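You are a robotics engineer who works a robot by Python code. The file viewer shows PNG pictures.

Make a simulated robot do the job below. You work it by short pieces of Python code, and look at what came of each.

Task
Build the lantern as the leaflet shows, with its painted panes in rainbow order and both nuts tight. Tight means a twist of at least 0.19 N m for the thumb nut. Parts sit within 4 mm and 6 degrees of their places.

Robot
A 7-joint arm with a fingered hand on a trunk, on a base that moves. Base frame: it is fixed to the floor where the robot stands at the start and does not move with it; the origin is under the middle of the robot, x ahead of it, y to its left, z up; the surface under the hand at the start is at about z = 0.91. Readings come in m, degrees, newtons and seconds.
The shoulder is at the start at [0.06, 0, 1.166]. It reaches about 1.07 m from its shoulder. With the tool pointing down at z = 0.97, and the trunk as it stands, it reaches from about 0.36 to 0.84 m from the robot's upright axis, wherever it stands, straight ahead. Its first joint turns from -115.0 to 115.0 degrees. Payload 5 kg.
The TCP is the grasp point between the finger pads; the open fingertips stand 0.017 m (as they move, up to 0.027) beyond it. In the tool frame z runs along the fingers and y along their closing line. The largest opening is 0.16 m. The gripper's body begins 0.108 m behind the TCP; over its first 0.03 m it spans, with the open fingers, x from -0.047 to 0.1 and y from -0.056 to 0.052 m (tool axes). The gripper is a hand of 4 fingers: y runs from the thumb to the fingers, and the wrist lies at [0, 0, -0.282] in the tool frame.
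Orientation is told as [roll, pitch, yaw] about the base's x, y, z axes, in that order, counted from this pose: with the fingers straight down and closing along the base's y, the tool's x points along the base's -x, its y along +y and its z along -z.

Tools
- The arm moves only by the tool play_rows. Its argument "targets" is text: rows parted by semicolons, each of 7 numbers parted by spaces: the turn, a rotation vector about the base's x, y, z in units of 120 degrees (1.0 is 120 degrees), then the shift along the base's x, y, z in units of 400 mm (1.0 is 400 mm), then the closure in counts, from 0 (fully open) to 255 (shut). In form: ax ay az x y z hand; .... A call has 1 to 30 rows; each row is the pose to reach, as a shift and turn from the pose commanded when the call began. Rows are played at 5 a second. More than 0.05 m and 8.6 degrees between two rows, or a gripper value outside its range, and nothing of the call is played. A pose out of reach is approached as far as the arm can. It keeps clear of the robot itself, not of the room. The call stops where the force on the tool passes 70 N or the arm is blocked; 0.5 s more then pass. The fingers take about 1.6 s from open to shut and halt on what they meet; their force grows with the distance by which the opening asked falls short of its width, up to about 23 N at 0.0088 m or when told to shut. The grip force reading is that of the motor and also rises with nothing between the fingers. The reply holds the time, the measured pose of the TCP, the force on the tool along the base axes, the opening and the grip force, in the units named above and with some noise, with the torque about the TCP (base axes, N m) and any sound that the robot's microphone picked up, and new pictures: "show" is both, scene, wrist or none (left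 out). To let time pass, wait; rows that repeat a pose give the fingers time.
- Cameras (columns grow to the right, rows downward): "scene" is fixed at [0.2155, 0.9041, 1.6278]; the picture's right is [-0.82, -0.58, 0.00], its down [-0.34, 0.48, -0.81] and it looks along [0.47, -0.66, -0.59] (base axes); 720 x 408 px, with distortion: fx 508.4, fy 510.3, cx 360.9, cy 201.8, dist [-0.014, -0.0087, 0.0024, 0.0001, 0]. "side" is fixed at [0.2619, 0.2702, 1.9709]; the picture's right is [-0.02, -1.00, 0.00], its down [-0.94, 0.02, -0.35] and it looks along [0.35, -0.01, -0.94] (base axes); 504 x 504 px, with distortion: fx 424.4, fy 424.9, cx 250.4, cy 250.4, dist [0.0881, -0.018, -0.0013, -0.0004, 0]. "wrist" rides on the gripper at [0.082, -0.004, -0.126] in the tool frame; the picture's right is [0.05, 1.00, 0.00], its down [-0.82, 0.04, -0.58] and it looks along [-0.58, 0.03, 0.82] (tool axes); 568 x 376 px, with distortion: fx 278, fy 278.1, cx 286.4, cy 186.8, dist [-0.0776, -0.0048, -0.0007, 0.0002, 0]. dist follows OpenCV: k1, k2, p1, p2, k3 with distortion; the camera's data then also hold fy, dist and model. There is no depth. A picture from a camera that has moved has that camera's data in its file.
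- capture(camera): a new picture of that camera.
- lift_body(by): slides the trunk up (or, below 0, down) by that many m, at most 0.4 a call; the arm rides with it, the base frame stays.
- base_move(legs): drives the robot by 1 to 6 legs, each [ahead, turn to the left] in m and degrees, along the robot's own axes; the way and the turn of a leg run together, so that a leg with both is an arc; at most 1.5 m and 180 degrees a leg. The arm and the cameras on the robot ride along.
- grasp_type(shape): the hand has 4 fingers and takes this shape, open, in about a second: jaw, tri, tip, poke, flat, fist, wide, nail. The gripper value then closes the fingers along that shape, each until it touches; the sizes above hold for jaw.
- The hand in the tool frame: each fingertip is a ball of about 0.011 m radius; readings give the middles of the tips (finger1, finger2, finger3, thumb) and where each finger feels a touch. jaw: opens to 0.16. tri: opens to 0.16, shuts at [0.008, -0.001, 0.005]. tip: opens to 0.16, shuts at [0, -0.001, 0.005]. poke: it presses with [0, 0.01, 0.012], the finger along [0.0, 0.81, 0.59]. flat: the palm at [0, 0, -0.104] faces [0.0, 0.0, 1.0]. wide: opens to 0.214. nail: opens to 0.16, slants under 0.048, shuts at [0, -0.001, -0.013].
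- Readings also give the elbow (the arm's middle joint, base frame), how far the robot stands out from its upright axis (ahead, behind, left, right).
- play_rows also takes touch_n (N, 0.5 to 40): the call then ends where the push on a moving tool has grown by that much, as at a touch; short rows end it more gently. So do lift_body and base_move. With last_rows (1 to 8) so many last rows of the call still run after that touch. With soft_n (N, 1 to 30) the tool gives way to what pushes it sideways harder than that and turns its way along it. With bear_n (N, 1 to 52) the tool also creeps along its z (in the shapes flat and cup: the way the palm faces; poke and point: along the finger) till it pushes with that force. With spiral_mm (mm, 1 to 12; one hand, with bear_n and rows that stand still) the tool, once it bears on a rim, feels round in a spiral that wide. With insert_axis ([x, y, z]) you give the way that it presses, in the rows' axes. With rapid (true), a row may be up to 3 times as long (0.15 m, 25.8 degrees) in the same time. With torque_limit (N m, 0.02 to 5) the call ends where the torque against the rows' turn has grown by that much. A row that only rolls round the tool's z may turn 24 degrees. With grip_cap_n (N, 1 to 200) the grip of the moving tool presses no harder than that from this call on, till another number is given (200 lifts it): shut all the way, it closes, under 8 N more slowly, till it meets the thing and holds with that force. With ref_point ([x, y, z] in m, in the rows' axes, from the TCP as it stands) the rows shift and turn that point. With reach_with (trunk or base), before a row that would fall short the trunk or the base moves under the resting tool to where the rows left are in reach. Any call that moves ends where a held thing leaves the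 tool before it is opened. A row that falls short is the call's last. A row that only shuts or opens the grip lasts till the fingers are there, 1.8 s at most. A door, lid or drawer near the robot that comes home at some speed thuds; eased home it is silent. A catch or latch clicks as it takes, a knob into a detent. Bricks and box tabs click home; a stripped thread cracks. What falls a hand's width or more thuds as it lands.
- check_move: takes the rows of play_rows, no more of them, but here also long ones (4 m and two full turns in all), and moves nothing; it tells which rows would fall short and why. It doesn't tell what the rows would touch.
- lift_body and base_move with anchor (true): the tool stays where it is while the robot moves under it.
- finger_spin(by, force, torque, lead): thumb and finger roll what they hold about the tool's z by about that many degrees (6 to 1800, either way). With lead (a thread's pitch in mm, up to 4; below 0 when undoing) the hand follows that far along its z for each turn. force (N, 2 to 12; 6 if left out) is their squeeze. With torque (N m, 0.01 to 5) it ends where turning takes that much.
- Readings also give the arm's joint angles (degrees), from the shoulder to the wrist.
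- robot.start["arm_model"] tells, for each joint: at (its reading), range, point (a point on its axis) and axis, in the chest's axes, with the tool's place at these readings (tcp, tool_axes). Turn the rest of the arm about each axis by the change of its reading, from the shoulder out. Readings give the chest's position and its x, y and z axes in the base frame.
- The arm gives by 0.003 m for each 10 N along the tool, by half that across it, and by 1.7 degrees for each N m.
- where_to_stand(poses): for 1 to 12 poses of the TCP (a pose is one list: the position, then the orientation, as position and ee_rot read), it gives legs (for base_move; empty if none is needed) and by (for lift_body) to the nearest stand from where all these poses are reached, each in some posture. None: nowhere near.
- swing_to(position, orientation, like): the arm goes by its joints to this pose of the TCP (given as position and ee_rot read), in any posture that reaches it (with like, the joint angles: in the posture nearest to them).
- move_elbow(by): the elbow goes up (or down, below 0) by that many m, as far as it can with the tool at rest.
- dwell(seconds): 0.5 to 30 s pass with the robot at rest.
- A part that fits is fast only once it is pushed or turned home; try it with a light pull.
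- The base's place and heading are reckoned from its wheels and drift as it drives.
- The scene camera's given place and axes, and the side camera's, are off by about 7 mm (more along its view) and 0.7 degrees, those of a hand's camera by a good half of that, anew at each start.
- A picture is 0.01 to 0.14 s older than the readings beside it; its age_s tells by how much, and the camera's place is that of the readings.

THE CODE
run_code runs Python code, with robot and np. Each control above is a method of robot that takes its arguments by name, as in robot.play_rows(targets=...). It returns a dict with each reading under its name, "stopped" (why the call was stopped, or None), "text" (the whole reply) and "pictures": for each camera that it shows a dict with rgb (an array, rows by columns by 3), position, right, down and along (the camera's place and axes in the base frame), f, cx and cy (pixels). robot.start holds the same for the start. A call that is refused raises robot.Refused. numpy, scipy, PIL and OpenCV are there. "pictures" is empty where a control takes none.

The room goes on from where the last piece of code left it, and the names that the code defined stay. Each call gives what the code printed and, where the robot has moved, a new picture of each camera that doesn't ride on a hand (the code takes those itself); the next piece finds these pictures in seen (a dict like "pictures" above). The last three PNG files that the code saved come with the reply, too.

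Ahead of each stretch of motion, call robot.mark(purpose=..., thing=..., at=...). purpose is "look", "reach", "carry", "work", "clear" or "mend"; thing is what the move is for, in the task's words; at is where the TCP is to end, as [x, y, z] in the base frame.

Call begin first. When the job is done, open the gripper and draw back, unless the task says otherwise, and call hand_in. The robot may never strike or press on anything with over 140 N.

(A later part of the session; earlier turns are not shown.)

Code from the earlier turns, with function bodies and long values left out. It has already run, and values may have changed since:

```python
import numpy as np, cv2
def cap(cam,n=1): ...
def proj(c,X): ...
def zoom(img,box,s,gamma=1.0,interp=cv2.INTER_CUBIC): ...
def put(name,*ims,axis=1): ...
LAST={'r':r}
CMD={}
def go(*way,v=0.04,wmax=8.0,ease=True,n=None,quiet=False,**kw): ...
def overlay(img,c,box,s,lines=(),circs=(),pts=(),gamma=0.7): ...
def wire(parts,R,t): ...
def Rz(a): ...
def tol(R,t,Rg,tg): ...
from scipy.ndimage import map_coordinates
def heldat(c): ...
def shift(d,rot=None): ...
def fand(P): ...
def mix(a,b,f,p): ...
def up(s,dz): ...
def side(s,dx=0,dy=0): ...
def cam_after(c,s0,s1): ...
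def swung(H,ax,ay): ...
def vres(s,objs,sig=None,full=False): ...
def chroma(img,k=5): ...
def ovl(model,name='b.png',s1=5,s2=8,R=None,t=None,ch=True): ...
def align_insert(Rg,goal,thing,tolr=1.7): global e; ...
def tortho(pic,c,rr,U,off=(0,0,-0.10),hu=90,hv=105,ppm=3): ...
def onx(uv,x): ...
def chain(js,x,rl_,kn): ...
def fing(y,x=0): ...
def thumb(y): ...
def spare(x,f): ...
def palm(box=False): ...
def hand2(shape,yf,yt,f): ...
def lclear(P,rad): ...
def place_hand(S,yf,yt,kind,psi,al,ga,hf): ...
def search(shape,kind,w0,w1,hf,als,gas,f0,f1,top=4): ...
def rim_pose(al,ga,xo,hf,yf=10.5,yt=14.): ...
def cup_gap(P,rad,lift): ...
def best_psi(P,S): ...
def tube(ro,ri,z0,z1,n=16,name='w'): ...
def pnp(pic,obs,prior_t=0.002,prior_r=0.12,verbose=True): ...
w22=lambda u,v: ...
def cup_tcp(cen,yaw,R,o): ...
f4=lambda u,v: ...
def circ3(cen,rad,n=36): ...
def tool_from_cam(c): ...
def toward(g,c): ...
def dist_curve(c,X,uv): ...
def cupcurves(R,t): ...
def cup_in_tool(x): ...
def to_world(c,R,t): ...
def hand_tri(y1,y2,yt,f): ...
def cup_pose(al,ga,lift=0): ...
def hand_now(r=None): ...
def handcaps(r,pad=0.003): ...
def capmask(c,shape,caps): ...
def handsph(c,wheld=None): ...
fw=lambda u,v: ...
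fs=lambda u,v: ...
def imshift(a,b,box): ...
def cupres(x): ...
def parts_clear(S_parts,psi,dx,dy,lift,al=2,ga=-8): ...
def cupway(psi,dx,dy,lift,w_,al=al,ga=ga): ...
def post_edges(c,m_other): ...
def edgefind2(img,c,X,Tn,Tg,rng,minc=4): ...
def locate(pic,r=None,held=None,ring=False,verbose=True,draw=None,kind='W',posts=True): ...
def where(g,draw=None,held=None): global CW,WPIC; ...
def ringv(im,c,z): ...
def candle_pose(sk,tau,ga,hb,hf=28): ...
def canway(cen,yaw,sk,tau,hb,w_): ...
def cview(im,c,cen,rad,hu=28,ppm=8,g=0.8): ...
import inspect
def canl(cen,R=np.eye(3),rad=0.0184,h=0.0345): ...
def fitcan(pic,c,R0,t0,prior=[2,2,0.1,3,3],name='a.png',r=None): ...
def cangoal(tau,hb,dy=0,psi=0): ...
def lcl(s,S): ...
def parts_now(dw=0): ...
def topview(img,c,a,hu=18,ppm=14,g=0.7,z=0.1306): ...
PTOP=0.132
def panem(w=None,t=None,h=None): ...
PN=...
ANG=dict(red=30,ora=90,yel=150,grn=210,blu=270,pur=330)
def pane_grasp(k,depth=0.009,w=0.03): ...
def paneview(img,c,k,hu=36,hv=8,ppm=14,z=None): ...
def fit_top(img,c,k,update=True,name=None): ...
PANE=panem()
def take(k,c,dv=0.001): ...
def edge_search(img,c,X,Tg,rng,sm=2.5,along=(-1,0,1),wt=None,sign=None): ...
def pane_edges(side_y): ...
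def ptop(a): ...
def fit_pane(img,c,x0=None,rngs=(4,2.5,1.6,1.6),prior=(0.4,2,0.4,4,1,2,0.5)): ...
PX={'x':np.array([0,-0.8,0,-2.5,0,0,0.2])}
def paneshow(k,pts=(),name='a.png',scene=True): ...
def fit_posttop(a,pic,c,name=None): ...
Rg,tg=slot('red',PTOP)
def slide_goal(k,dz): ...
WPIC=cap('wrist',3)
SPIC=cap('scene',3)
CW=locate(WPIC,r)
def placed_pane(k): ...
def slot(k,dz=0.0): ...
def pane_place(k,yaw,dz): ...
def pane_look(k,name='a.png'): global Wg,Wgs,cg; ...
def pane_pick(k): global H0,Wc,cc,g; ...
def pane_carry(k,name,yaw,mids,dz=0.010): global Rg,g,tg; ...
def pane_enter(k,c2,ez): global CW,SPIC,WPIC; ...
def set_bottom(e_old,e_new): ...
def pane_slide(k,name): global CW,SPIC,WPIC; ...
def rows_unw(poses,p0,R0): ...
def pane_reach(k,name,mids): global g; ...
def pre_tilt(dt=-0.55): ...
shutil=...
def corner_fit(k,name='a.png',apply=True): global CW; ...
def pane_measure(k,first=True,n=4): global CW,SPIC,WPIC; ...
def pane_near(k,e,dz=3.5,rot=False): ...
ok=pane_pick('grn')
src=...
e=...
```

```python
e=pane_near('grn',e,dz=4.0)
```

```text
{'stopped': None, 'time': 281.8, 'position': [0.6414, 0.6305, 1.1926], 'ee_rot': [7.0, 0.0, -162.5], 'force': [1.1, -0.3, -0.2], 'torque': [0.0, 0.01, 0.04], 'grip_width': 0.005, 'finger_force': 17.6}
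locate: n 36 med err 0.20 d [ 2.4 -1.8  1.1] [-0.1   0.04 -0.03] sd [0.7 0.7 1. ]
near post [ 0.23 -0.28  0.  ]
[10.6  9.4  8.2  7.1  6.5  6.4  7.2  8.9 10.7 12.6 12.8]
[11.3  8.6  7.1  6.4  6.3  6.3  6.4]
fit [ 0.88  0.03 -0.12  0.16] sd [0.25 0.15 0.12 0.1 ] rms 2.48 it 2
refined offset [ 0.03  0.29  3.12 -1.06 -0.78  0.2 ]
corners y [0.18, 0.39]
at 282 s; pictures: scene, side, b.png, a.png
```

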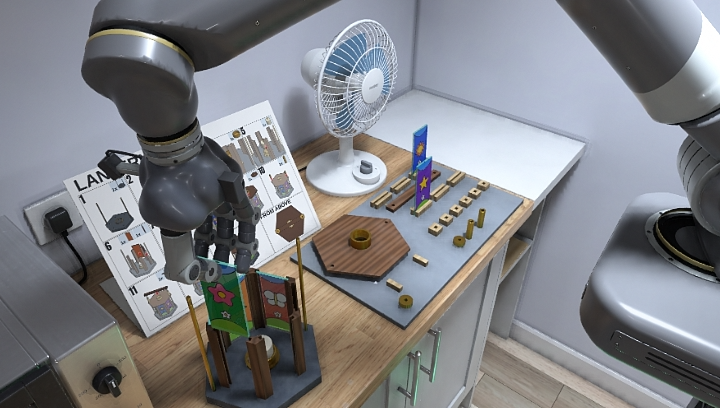

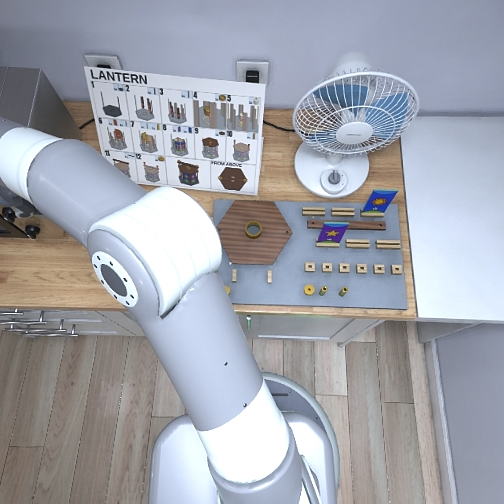

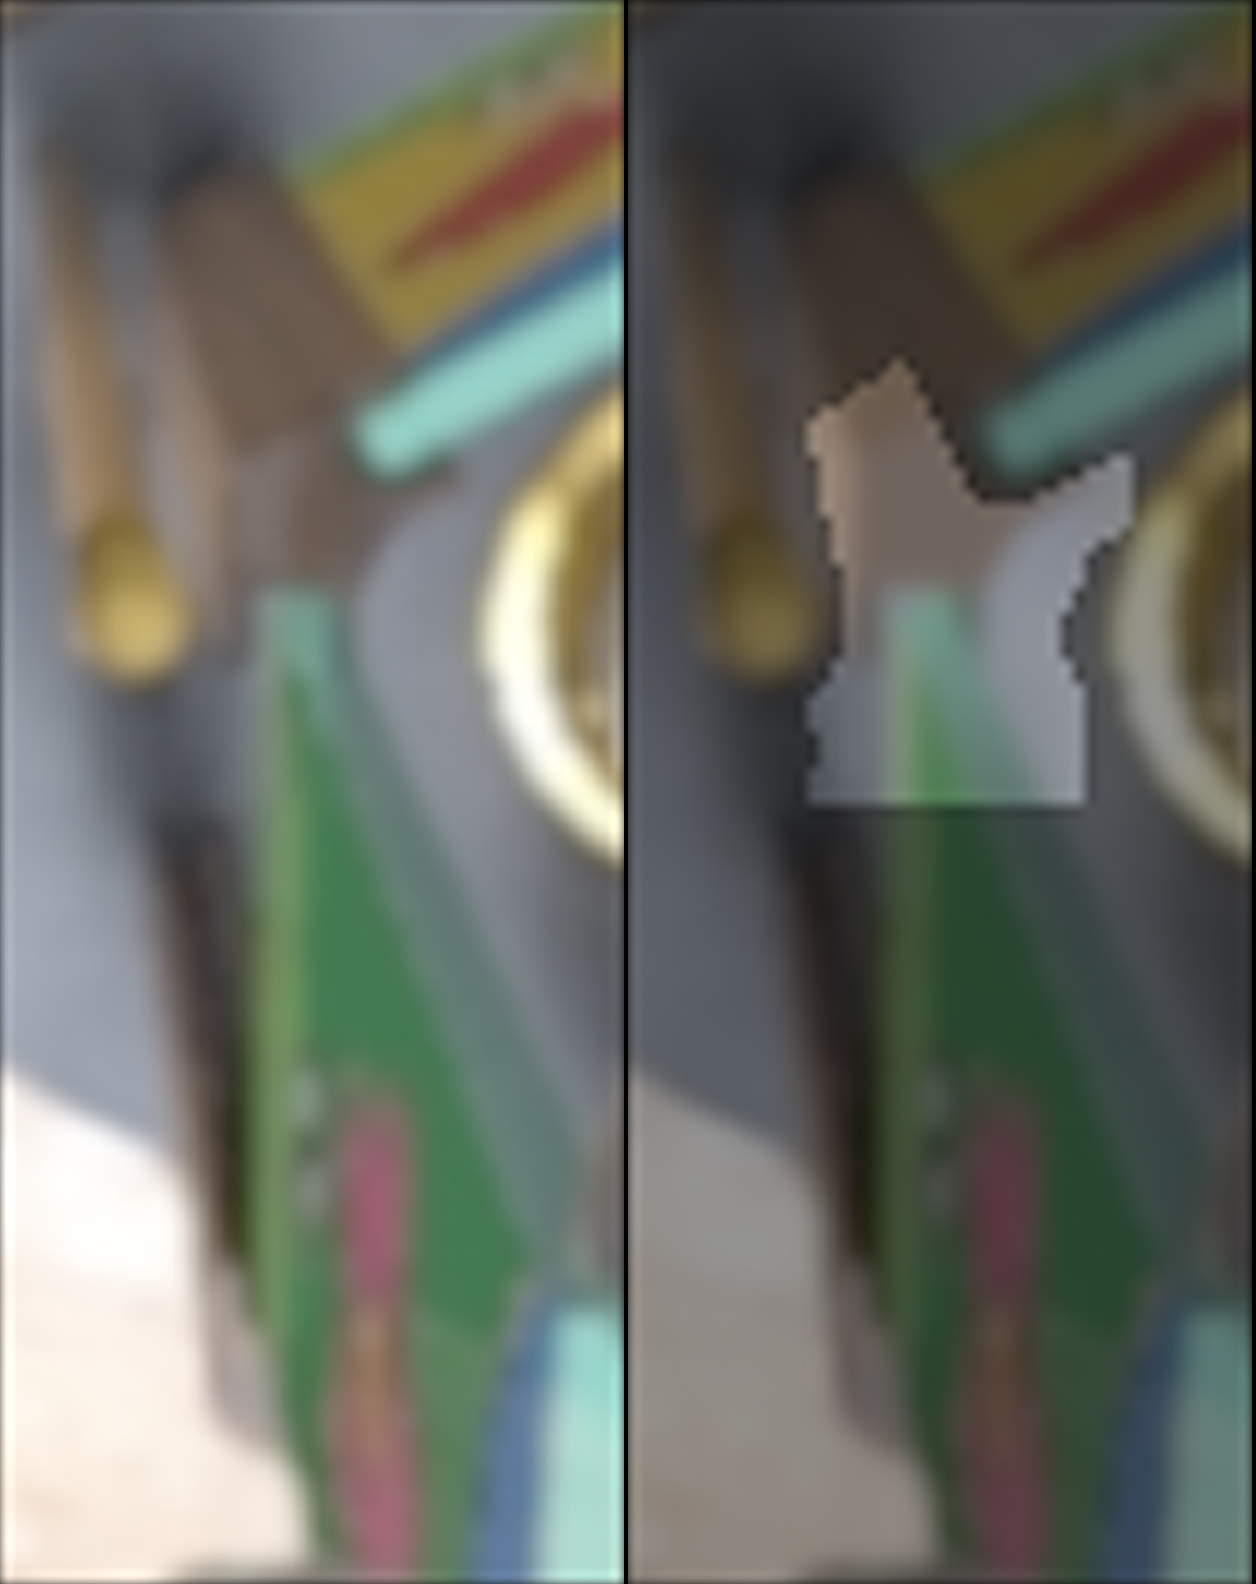

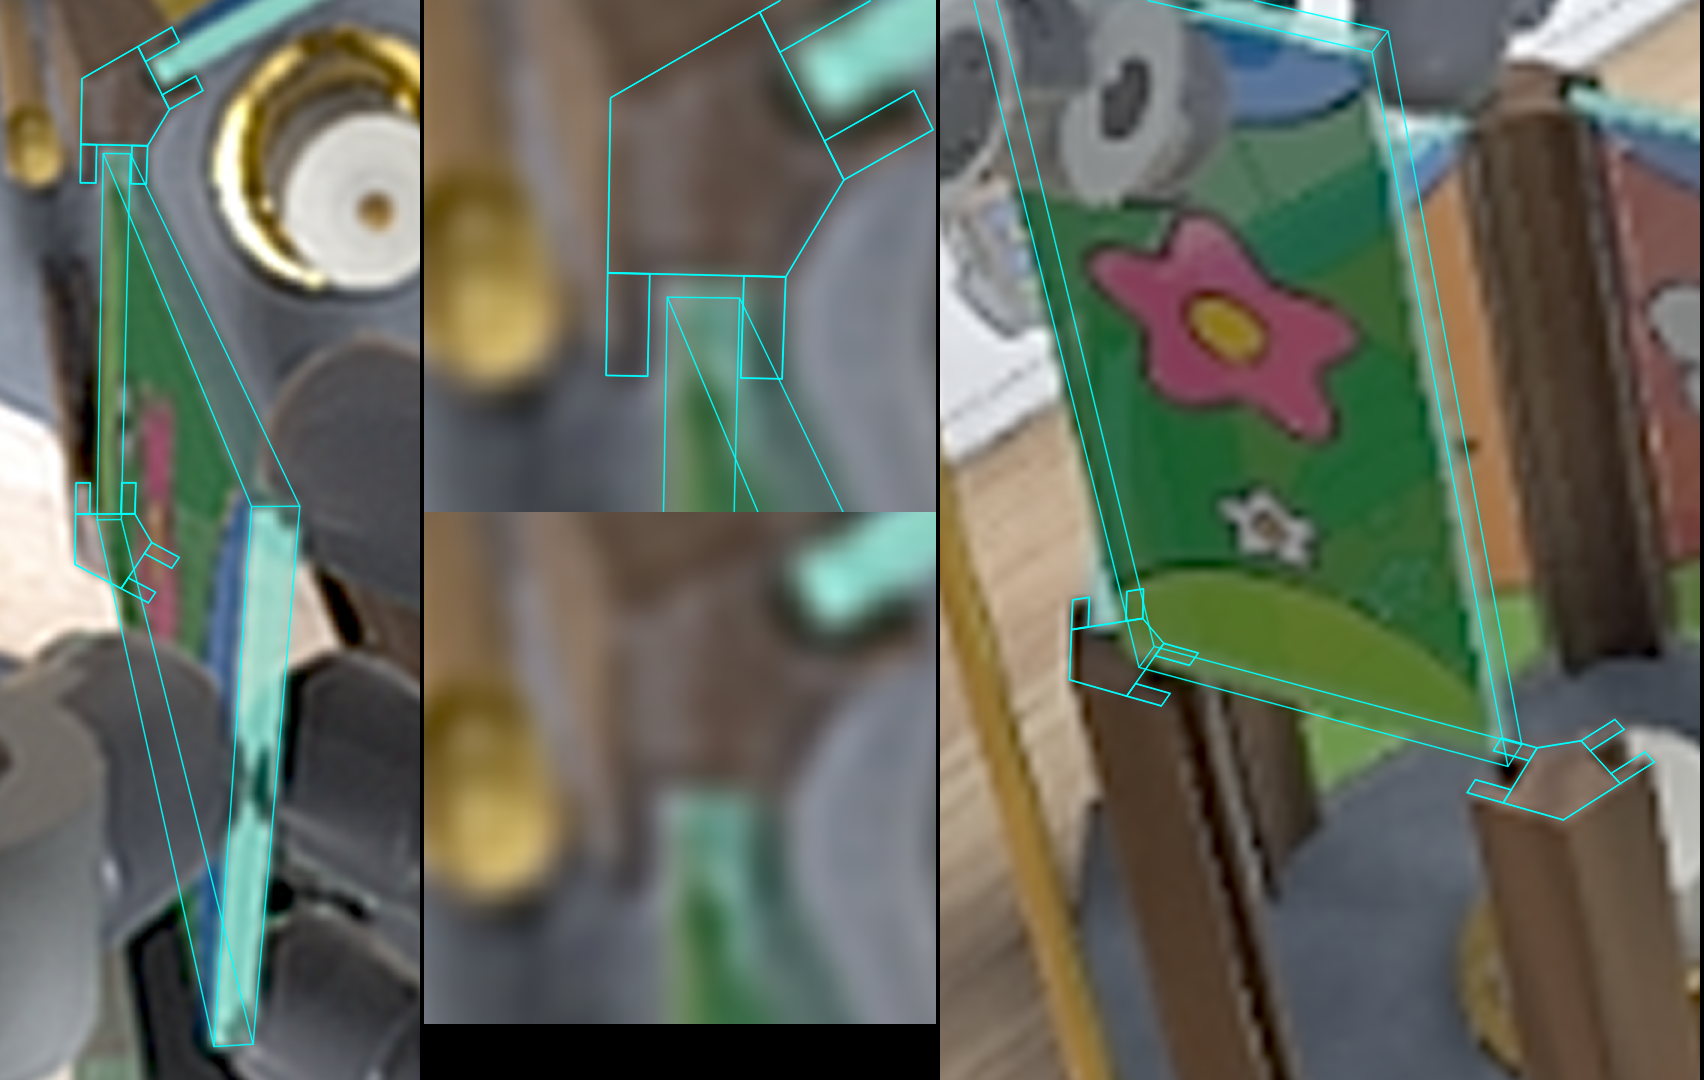

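```python
set_bottom(e,e+np.r_[-1.0,0,0,0,0,0]); print(tol(*heldat(CW),Rg,tg))
r=pane_enter('grn',[-0.9,0.2],3.1)
if not r['stopped'] and r['force'][2]<1.5:
    shutil.copy('a.png','b.png'); pane_slide('grn','green pane')
```

```text
[-0.9713  0.2818  3.1082 -1.0646 -0.3051  0.1948]
{'stopped': "stopped in row 5: the force on the tool changed by as much as was asked; the commanded pose now lies on the row's line, as far along as the tool got", 'time': 283.4, 'position': [0.6413, 0.6311, 1.1879], 'ee_rot': [7.0, 0.1, -162.5], 'force': [-1.1, 0.3, 1.4], 'torque': [0.0, -0.01, 0.01], 'grip_width': 0.0042, 'finger_force': 18.3}
locate: n 34 med err 0.20 d [ 1.5 -1.7  0.6] [-0.1   0.02 -0.02] sd [0.7 0.7 1.1]
[-0.4  -0.5  -2.12 -1.08 -0.18  0.32] [[0.03, 0.0108, 0.0057], [-0.0002, 0.0113, 0.0054], [-0.0307, 0.0117, 0.0044], [-0.0001, -0.0102, 0.0022]]
at 283 s; pictures: scene, side, a.png
```

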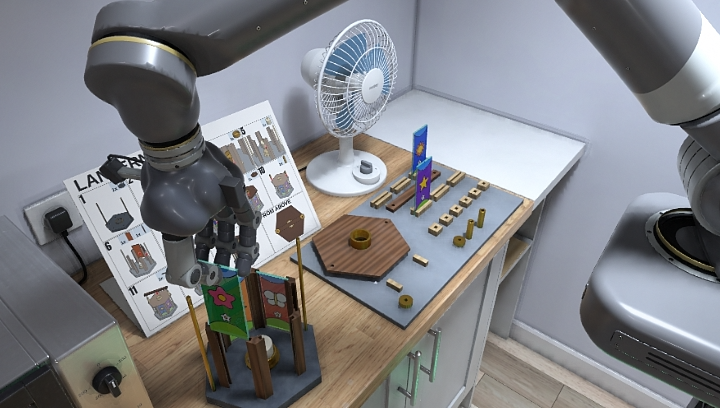

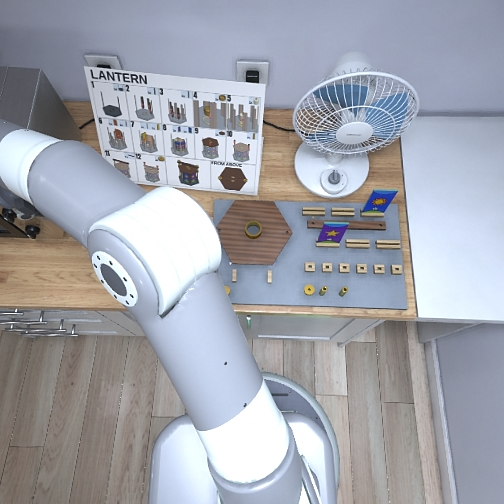

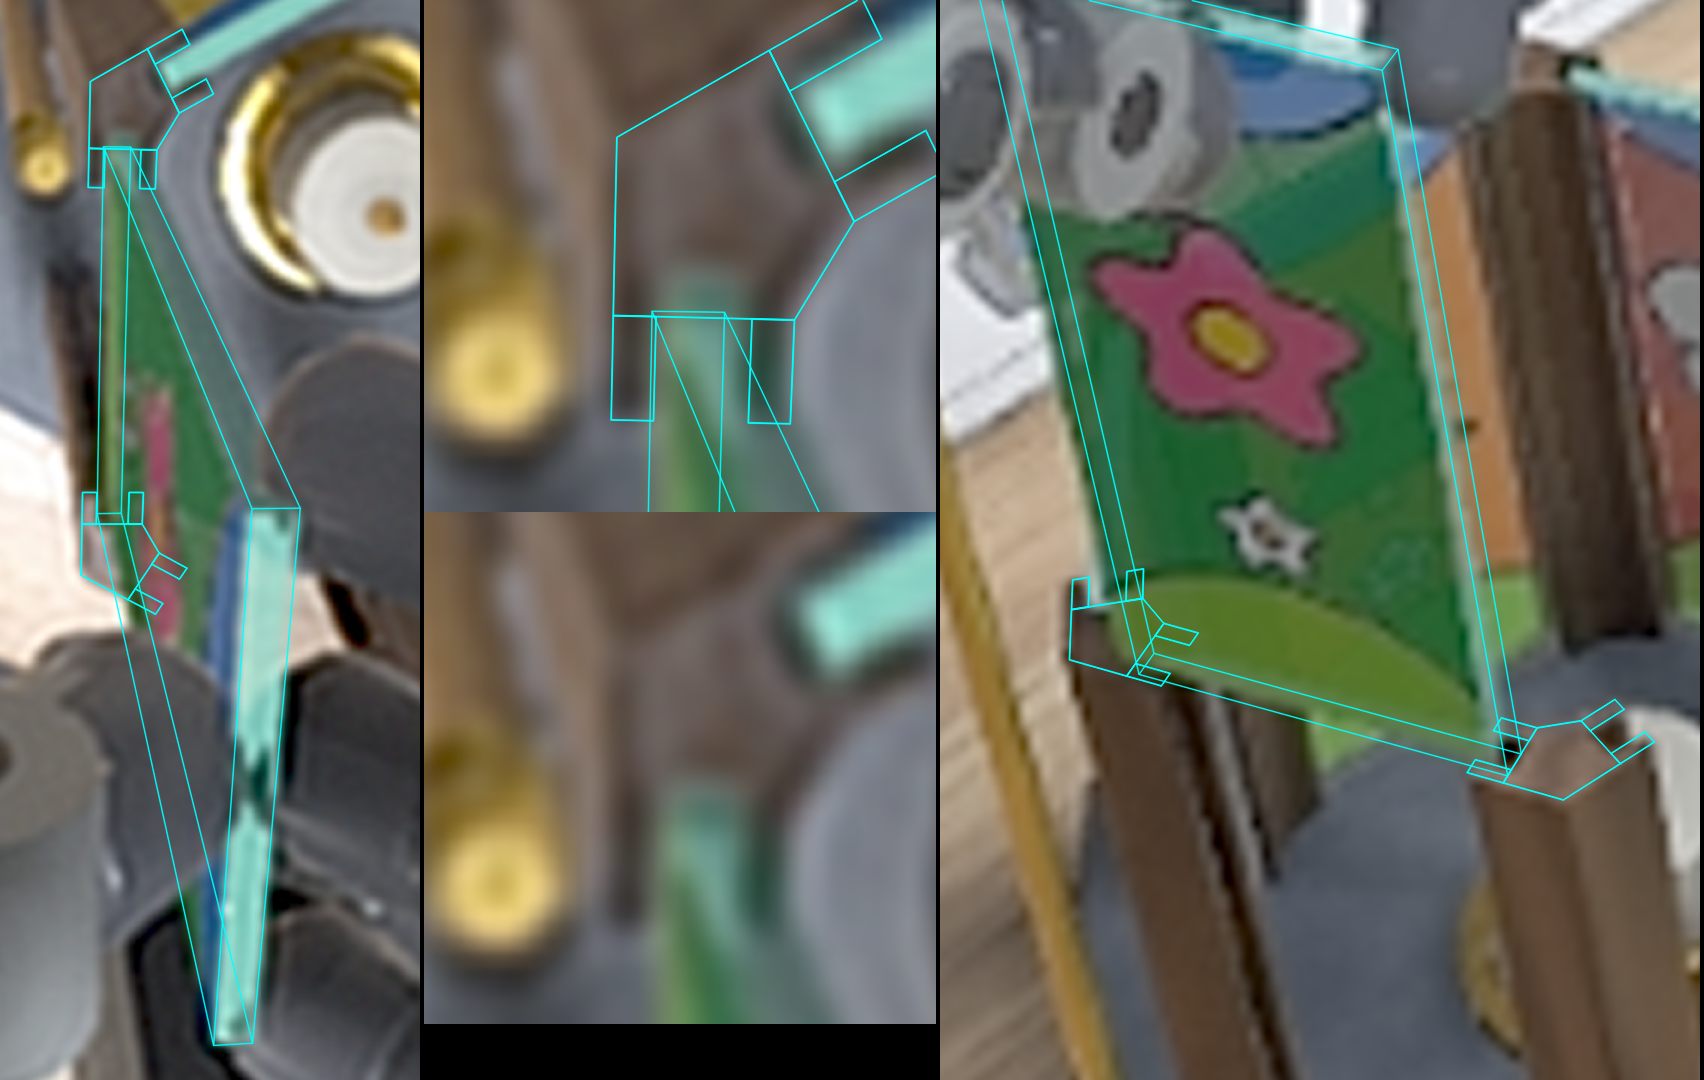

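```python
robot.mark(purpose='mend',thing='green pane',at=[float(v) for v in CMD['p']-[0,0,0.108]])
e0=tol(*heldat(CW),Rg,tg); set_bottom(e0,e0+np.r_[-2.3,0.4,0,0,0,0])
p,Rt=tool_from_cam(CW)
r=go(shift(np.array([0,0,0.003])),shift(Rg@np.r_[2.6,0,4.2]*1e-3),n=2,ease=False)
e=pane_measure('grn',False)
u=proj(CW,heldat(CW)[1]+heldat(CW)[0]@[-0.029,0,0]).astype(int); bx=(u[0]-16,u[1]-18,u[0]+16,u[1]+14)
im=WPIC['rgb']; gm=np.repeat(((im[...,1]-0.5*im[...,0]-0.5*im[...,2])*6+100)[...,None],3,2).clip(0,255)
put('b.png',overlay(gm,CW,bx,20,wire(PANE,*heldat(CW))+ptop(180),gamma=1),zoom(gm,bx,20))
```

```text
{'stopped': None, 'time': 284.2, 'position': [0.6367, 0.629, 1.1918], 'ee_rot': [7.0, 0.0, -162.5], 'force': [-0.3, -0.7, -1.3], 'torque': [0.0, 0.03, 0.04], 'grip_width': 0.0042, 'finger_force': 17.9}
locate: n 34 med err 0.26 d [ 1.3 -1.2  0.6] [-0.1   0.01 -0.03] sd [0.7 0.7 1.2]
near post [0.18 0.09 0.  ]
[11.5  9.5  7.5  6.   5.8  6.6  8.2 10.2 12.  12.5 11.5]
[10.   7.9  6.5  5.8  5.3  5.3  5.7]
fit [ 0.96 -0.19  0.17 -0.01] sd [0.2  0.13 0.14 0.09] rms 2.23 it 2
refined offset [ 1.37  0.09  1.88 -0.91  0.39  0.28]
corners y [-0.05, 0.23]
at 284 s; pictures: scene, side, a.png, b.png
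```

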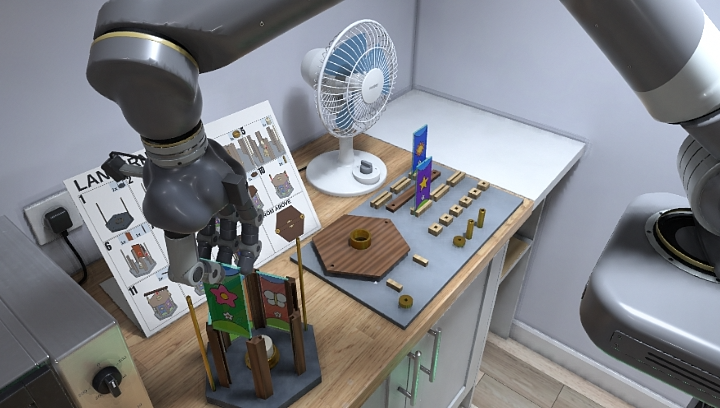

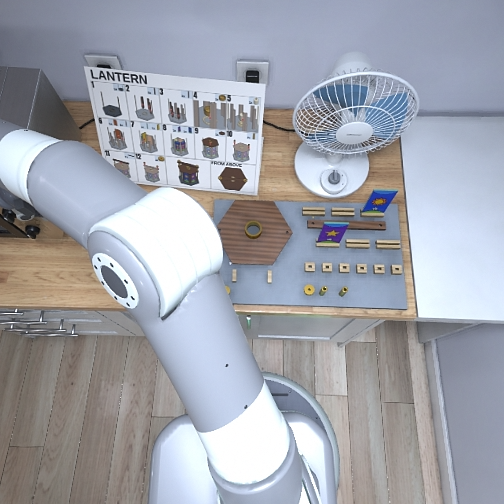

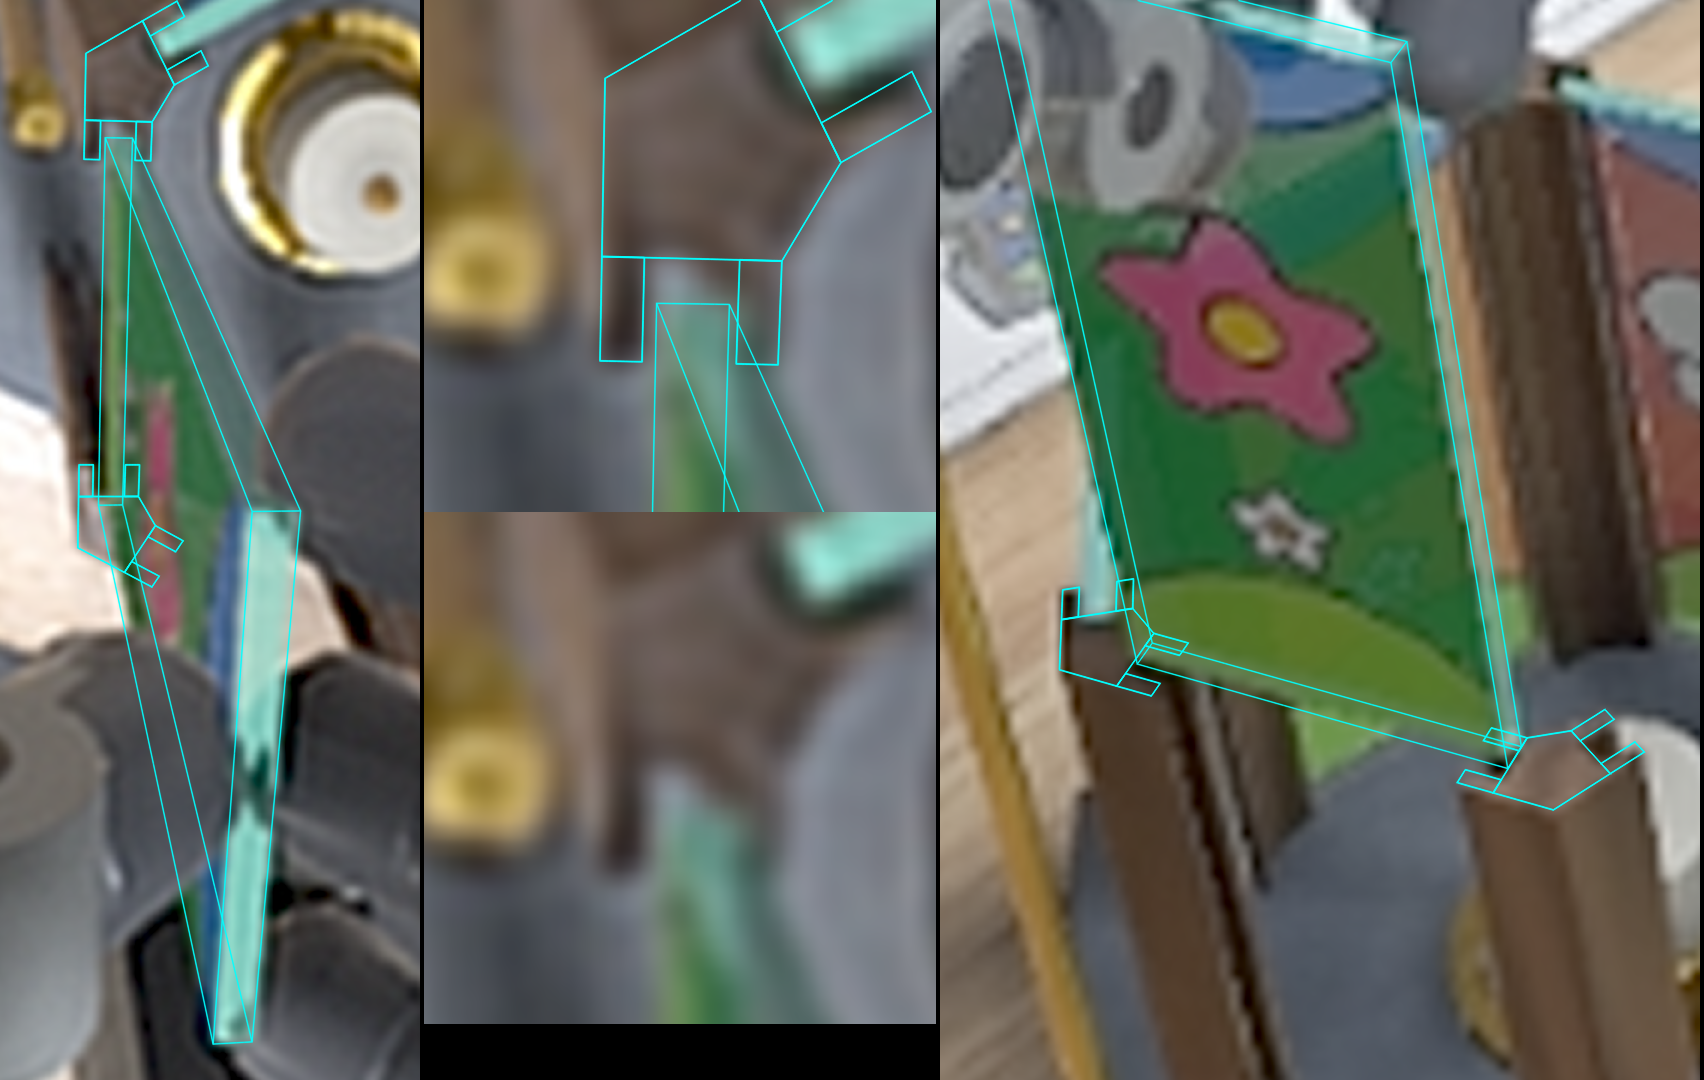

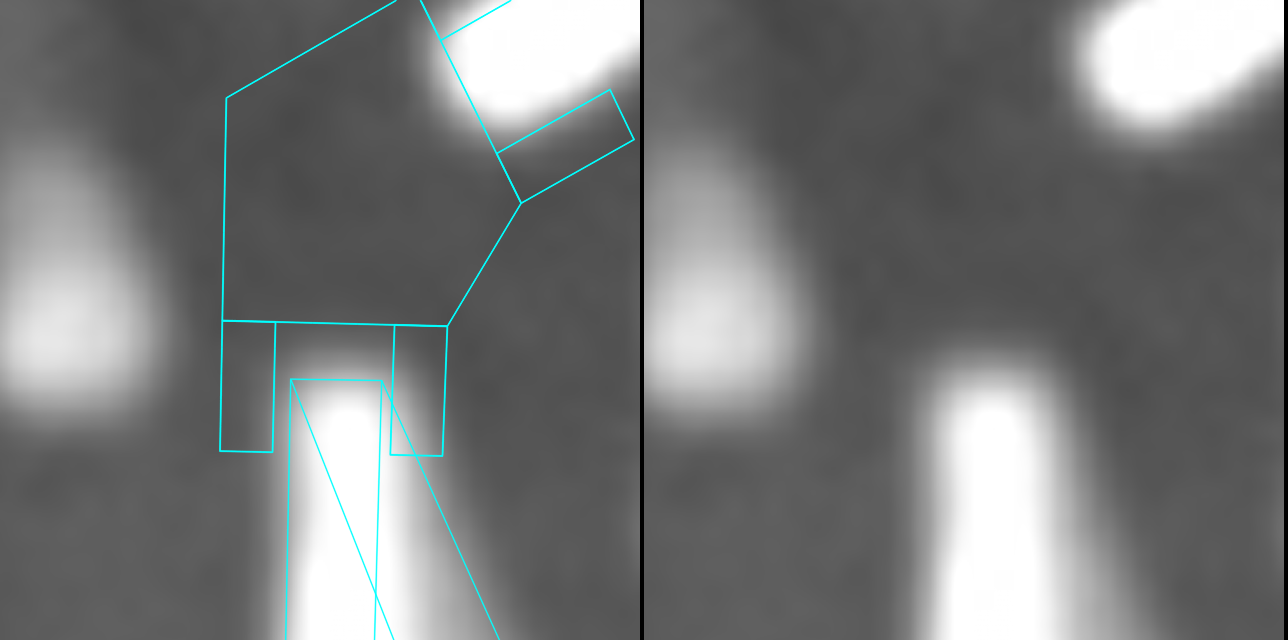

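```python
def green_end():
    R,t=heldat(CW); im=WPIC['rgb']; gm=im[...,1]-0.5*im[...,0]-0.5*im[...,2]; xs=np.arange(-5,5.01,0.1)
    uv=proj(CW,t+(np.c_[-0.029+xs*1e-3,0*xs,0*xs]+np.c_[0*xs,0*xs+0.0003,0*xs])@R.T); pr=map_coordinates(gm,[uv[:,1],uv[:,0]],order=3)
    gr=cv2.GaussianBlur(np.float32(np.gradient(pr))[None],(0,0),4)[0]; return xs[gr.argmax()]
print('green end',green_end())
set_bottom(e,e+np.r_[-0.4,0,0,0,0,0])
robot.mark(purpose='work',thing='green pane',at=[float(v) for v in CMD['p']-[0,0,0.11]])
r=pane_enter('grn',[0.6,0.0],1.9)
if not r['stopped'] and r['force'][2]<1.5:
    shutil.copy('a.png','b.png'); pane_slide('grn','green pane')
```

```text
green end -1.7763568394002505e-14
{'stopped': None, 'time': 285.6, 'position': [0.6389, 0.6284, 1.1842], 'ee_rot': [7.0, 0.0, -162.5], 'force': [0.1, 0.7, -1.2], 'torque': [-0.02, -0.03, 0.01], 'grip_width': 0.0042, 'finger_force': 17.8}
locate: n 33 med err 0.27 d [ 1.8 -0.7  0.5] [-0.12  0.02 -0.03] sd [0.7 0.6 1.2]
[ 0.64 -0.11 -7.33 -0.94  0.57  0.22] [[0.03, 0.0108, 0.0057], [-0.0002, 0.0113, 0.0054], [-0.0299, 0.0109, 0.0052], [-0.0003, -0.01, 0.0033]]
slide [   1.2    2.4 -100.3]
{'stopped': None, 'time': 290.2, 'position': [0.6397, 0.6325, 1.083], 'ee_rot': [7.0, 0.0, -162.5], 'force': [0.3, 0.2, -1.2], 'torque': [-0.07, 0.02, 0.0], 'grip_width': 0.0042, 'finger_force': 17.8}
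locate: n 29 med err 0.15 d [ 1.5 -1.4 -0.2] [-0.1   0.01 -0.07] sd [0.5 0.5 1. ]
[-1.9 -1.8 25.7 -1.   0.5  0.3]
{'stopped': None, 'time': 291.8, 'position': [0.6397, 0.6322, 1.0835], 'ee_rot': [7.0, 0.0, -162.5], 'force': [-0.4, -0.5, -0.4], 'torque': [-0.03, -0.01, 0.0], 'grip_width': 0.0214, 'finger_force': 0.0}
[[0.0297, 0.0216, 0.0061], [0.0006, 0.02, 0.0062], [-0.0299, 0.0208, 0.0066], [-0.0008, -0.0235, 0.0042]] {}
locate: n 16 med err 0.32 d [ 0.2 -1.2 -0.6] [-0.08 -0.01 -0.08] sd [0.5 0.7 1.6]
at 292 s; pictures: scene, side, b.png, a.png
```

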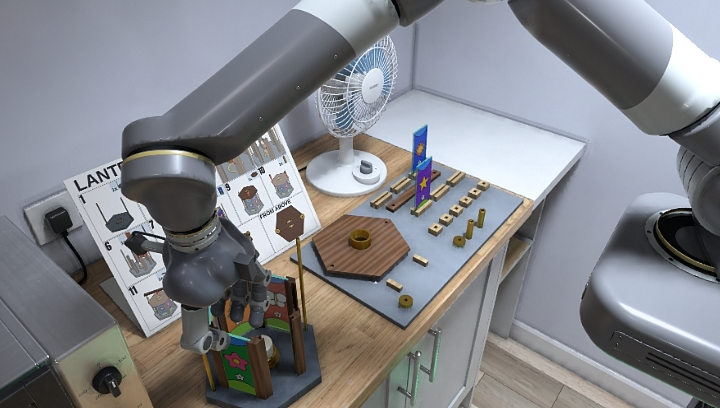

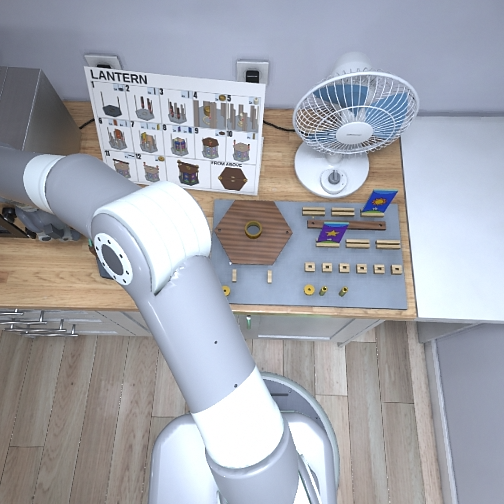

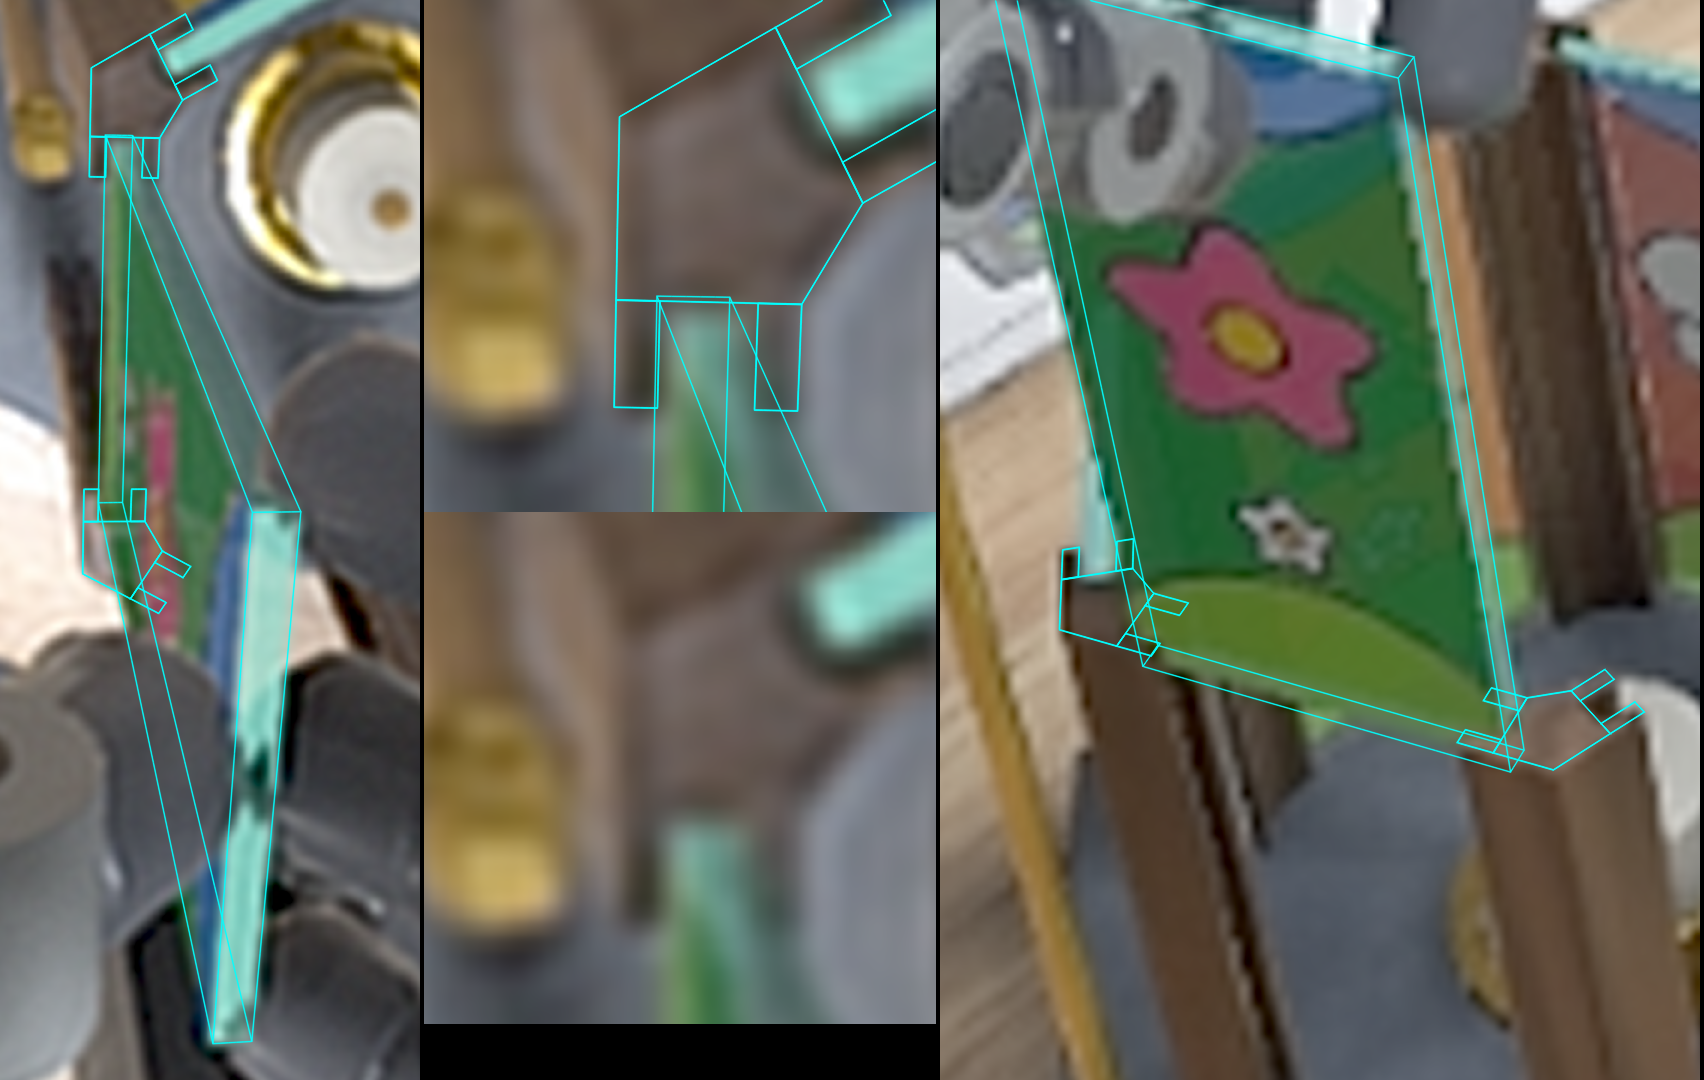

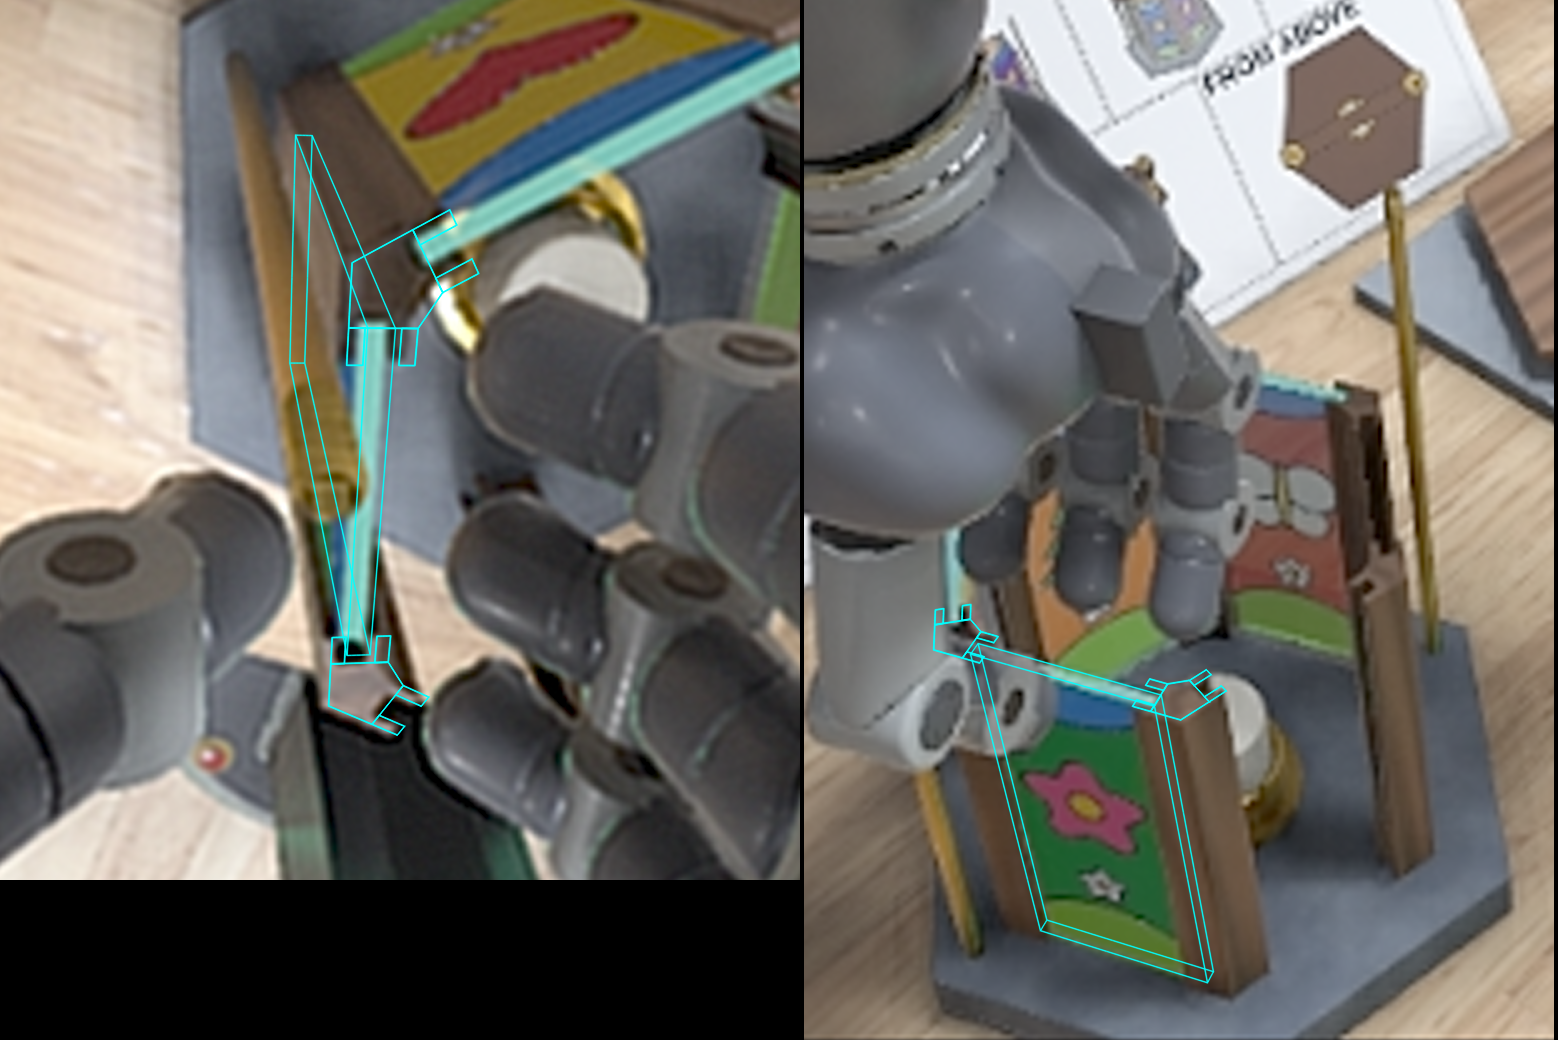

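```python
PN['blu']['R']=Rz(-93.5); PN['blu']['t']+=Rz(-93.5)@[0.0005,0.0005,0]
pane_reach('blu','blue pane',lambda s0,g:[up(s0,0.03),mix(s0,g,0.1,[0.605,0.57,1.15]),mix(s0,g,0.4,[0.585,0.44,1.165]),mix(s0,g,1,[0.70,-0.03,1.115]),up(side(g,0,-0.012),0.034)])
```

```text
clear: hand-rod0 10mm @0.20 [28.0, 21.0, 8.0]; hand-fan 17mm @0.96 [37.0, 65.0, -51.0]; hand-rod180 27mm @0.00 [28.0, 21.0, 8.0]; hand-Lgrn 38mm @0.00 [-2.0, -24.0, 7.0]; hand-post240 41mm @0.00 [-32.0, 21.0, 8.0]
clear: hand-post240 14mm @0.00 [-32.0, 21.0, 8.0]; hand-post180 14mm @0.00 [28.0, 21.0, 8.0]; hand-Lyel 16mm @0.00 [28.0, 21.0, 8.0]
every row is in reach
{'stopped': None, 'time': 297.3, 'position': [0.7376, -0.0716, 1.0737], 'ee_rot': [5.4, -0.2, -93.5], 'force': [1.1, 0.2, 0.6], 'torque': [0.0, 0.0, -0.01], 'grip_width': 0.0221, 'finger_force': 0.0}
blu ends -30.3 27.4 width 57.7 centre -1.45 -0.28 yaw -0.09 thick 3.9
off [ 2.1 -2.1 24. ] [ 0.19 -0.36 -0.13]
at 297 s; pictures: scene, side, b.png, a.png
```

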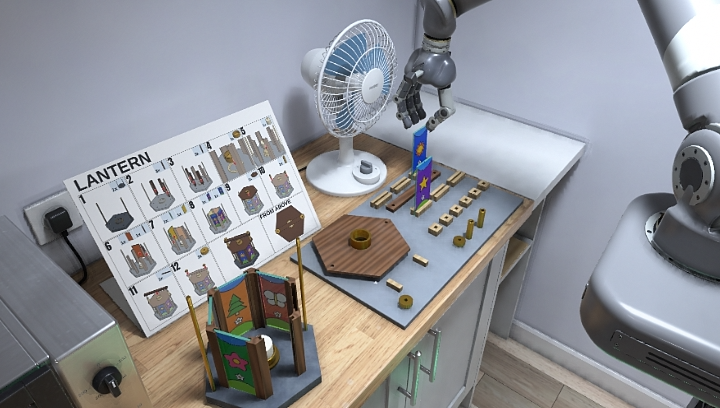

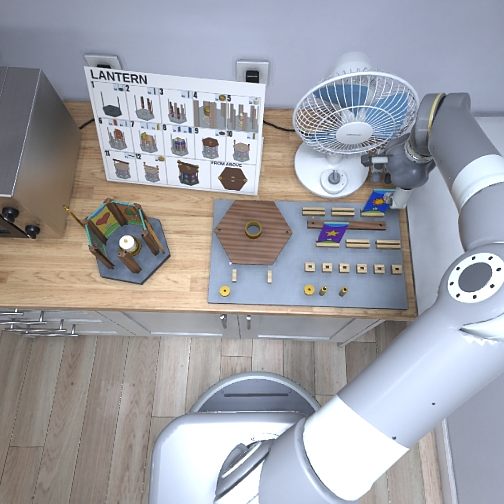

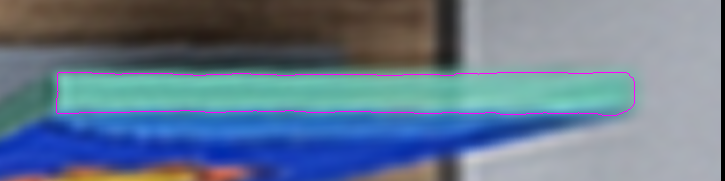

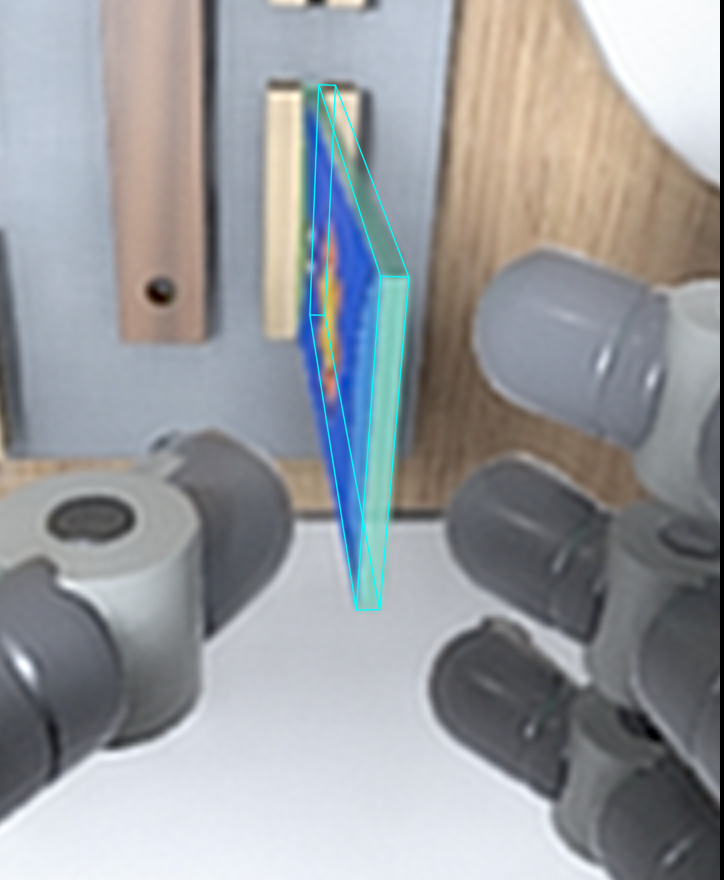

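```python
def pane_measure(k,first=True,n=4):
    global WPIC,SPIC,CW
    WPIC=cap('wrist',n); SPIC=cap('scene',n); CW=locate(WPIC,LAST['r'],PANE)
    if first: fit_pane(WPIC['rgb'],CW)
    Rg,tg=slot(k,PTOP); d=fit_posttop(ANG[k]-30,WPIC,CW); print('near post',(Rg.T@d*1e3).round(2)); CW=dict(CW); CW['t']=CW['t']-d
    e=corner_fit(k,name='b.png'); ge=green_end(); set_bottom(e,e+np.r_[ge-0.2,0,0,0,0,0]); R,t=heldat(CW); e=tol(R,t,Rg,tg)
    print('green end %.1f'%ge,'offset',e.round(2),'swing %.2f'%PX['x'][4],'corners y',[float(round((Rg.T@(t+R@[x,0,0]-tg))[1]*1e3,2)) for x in(-0.029,0.029)])
    paneshow(k); u=proj(CW,t+R@[-0.029,0,0]).astype(int); bx=(u[0]-16,u[1]-18,u[0]+16,u[1]+14); im=WPIC['rgb']
    gm=np.repeat(((im[...,1]-0.5*im[...,0]-0.5*im[...,2])*4+100)[...,None],3,2).clip(0,255); put('b.png',overlay(gm,CW,bx,14,wire(PANE,R,t)+ptop(ANG[k]-30),gamma=1))
    return e
ok=pane_pick('blu'); print(ok)
```

```text
{'stopped': None, 'time': 298.6, 'position': [0.7411, -0.0708, 1.0507], 'ee_rot': [5.4, -0.2, -93.5], 'force': [0.4, 0.8, -0.9], 'torque': [0.01, 0.0, -0.02], 'grip_width': 0.0221, 'finger_force': 0.1}
blu ends -27.6 30.4 width 58.0 centre 1.40 0.97 yaw 0.01 thick 3.9
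off [0.4 0.5 0.8] [ 0.07 -0.35 -0.23]
{'stopped': None, 'time': 301.3, 'position': [0.7411, -0.0707, 1.0508], 'ee_rot': [5.4, -0.3, -93.5], 'force': [0.0, 0.3, 0.6], 'torque': [0.05, 0.01, 0.03], 'grip_width': 0.0069, 'finger_force': 18.0}
[[0.0304, 0.0119, 0.0053], [0.0007, 0.0114, 0.0053], [-0.0304, 0.0116, 0.0052], [0.0001, -0.0104, 0.0022]] [[0.0293, 0.0032, 0.0036], [-0.0002, 0.0026, 0.0042], [-0.0285, 0.0034, 0.0045], [0.0004, -0.0007, 0.003]]
pane fit [-0.1   0.39  0.33 -1.4  -0.   -0.17  0.33] n 30 med 0.17 ends [ 0.22 -0.19 -0.3 ] [ True  True  True]
True
at 301 s; pictures: scene, side, b.png, a.png
```

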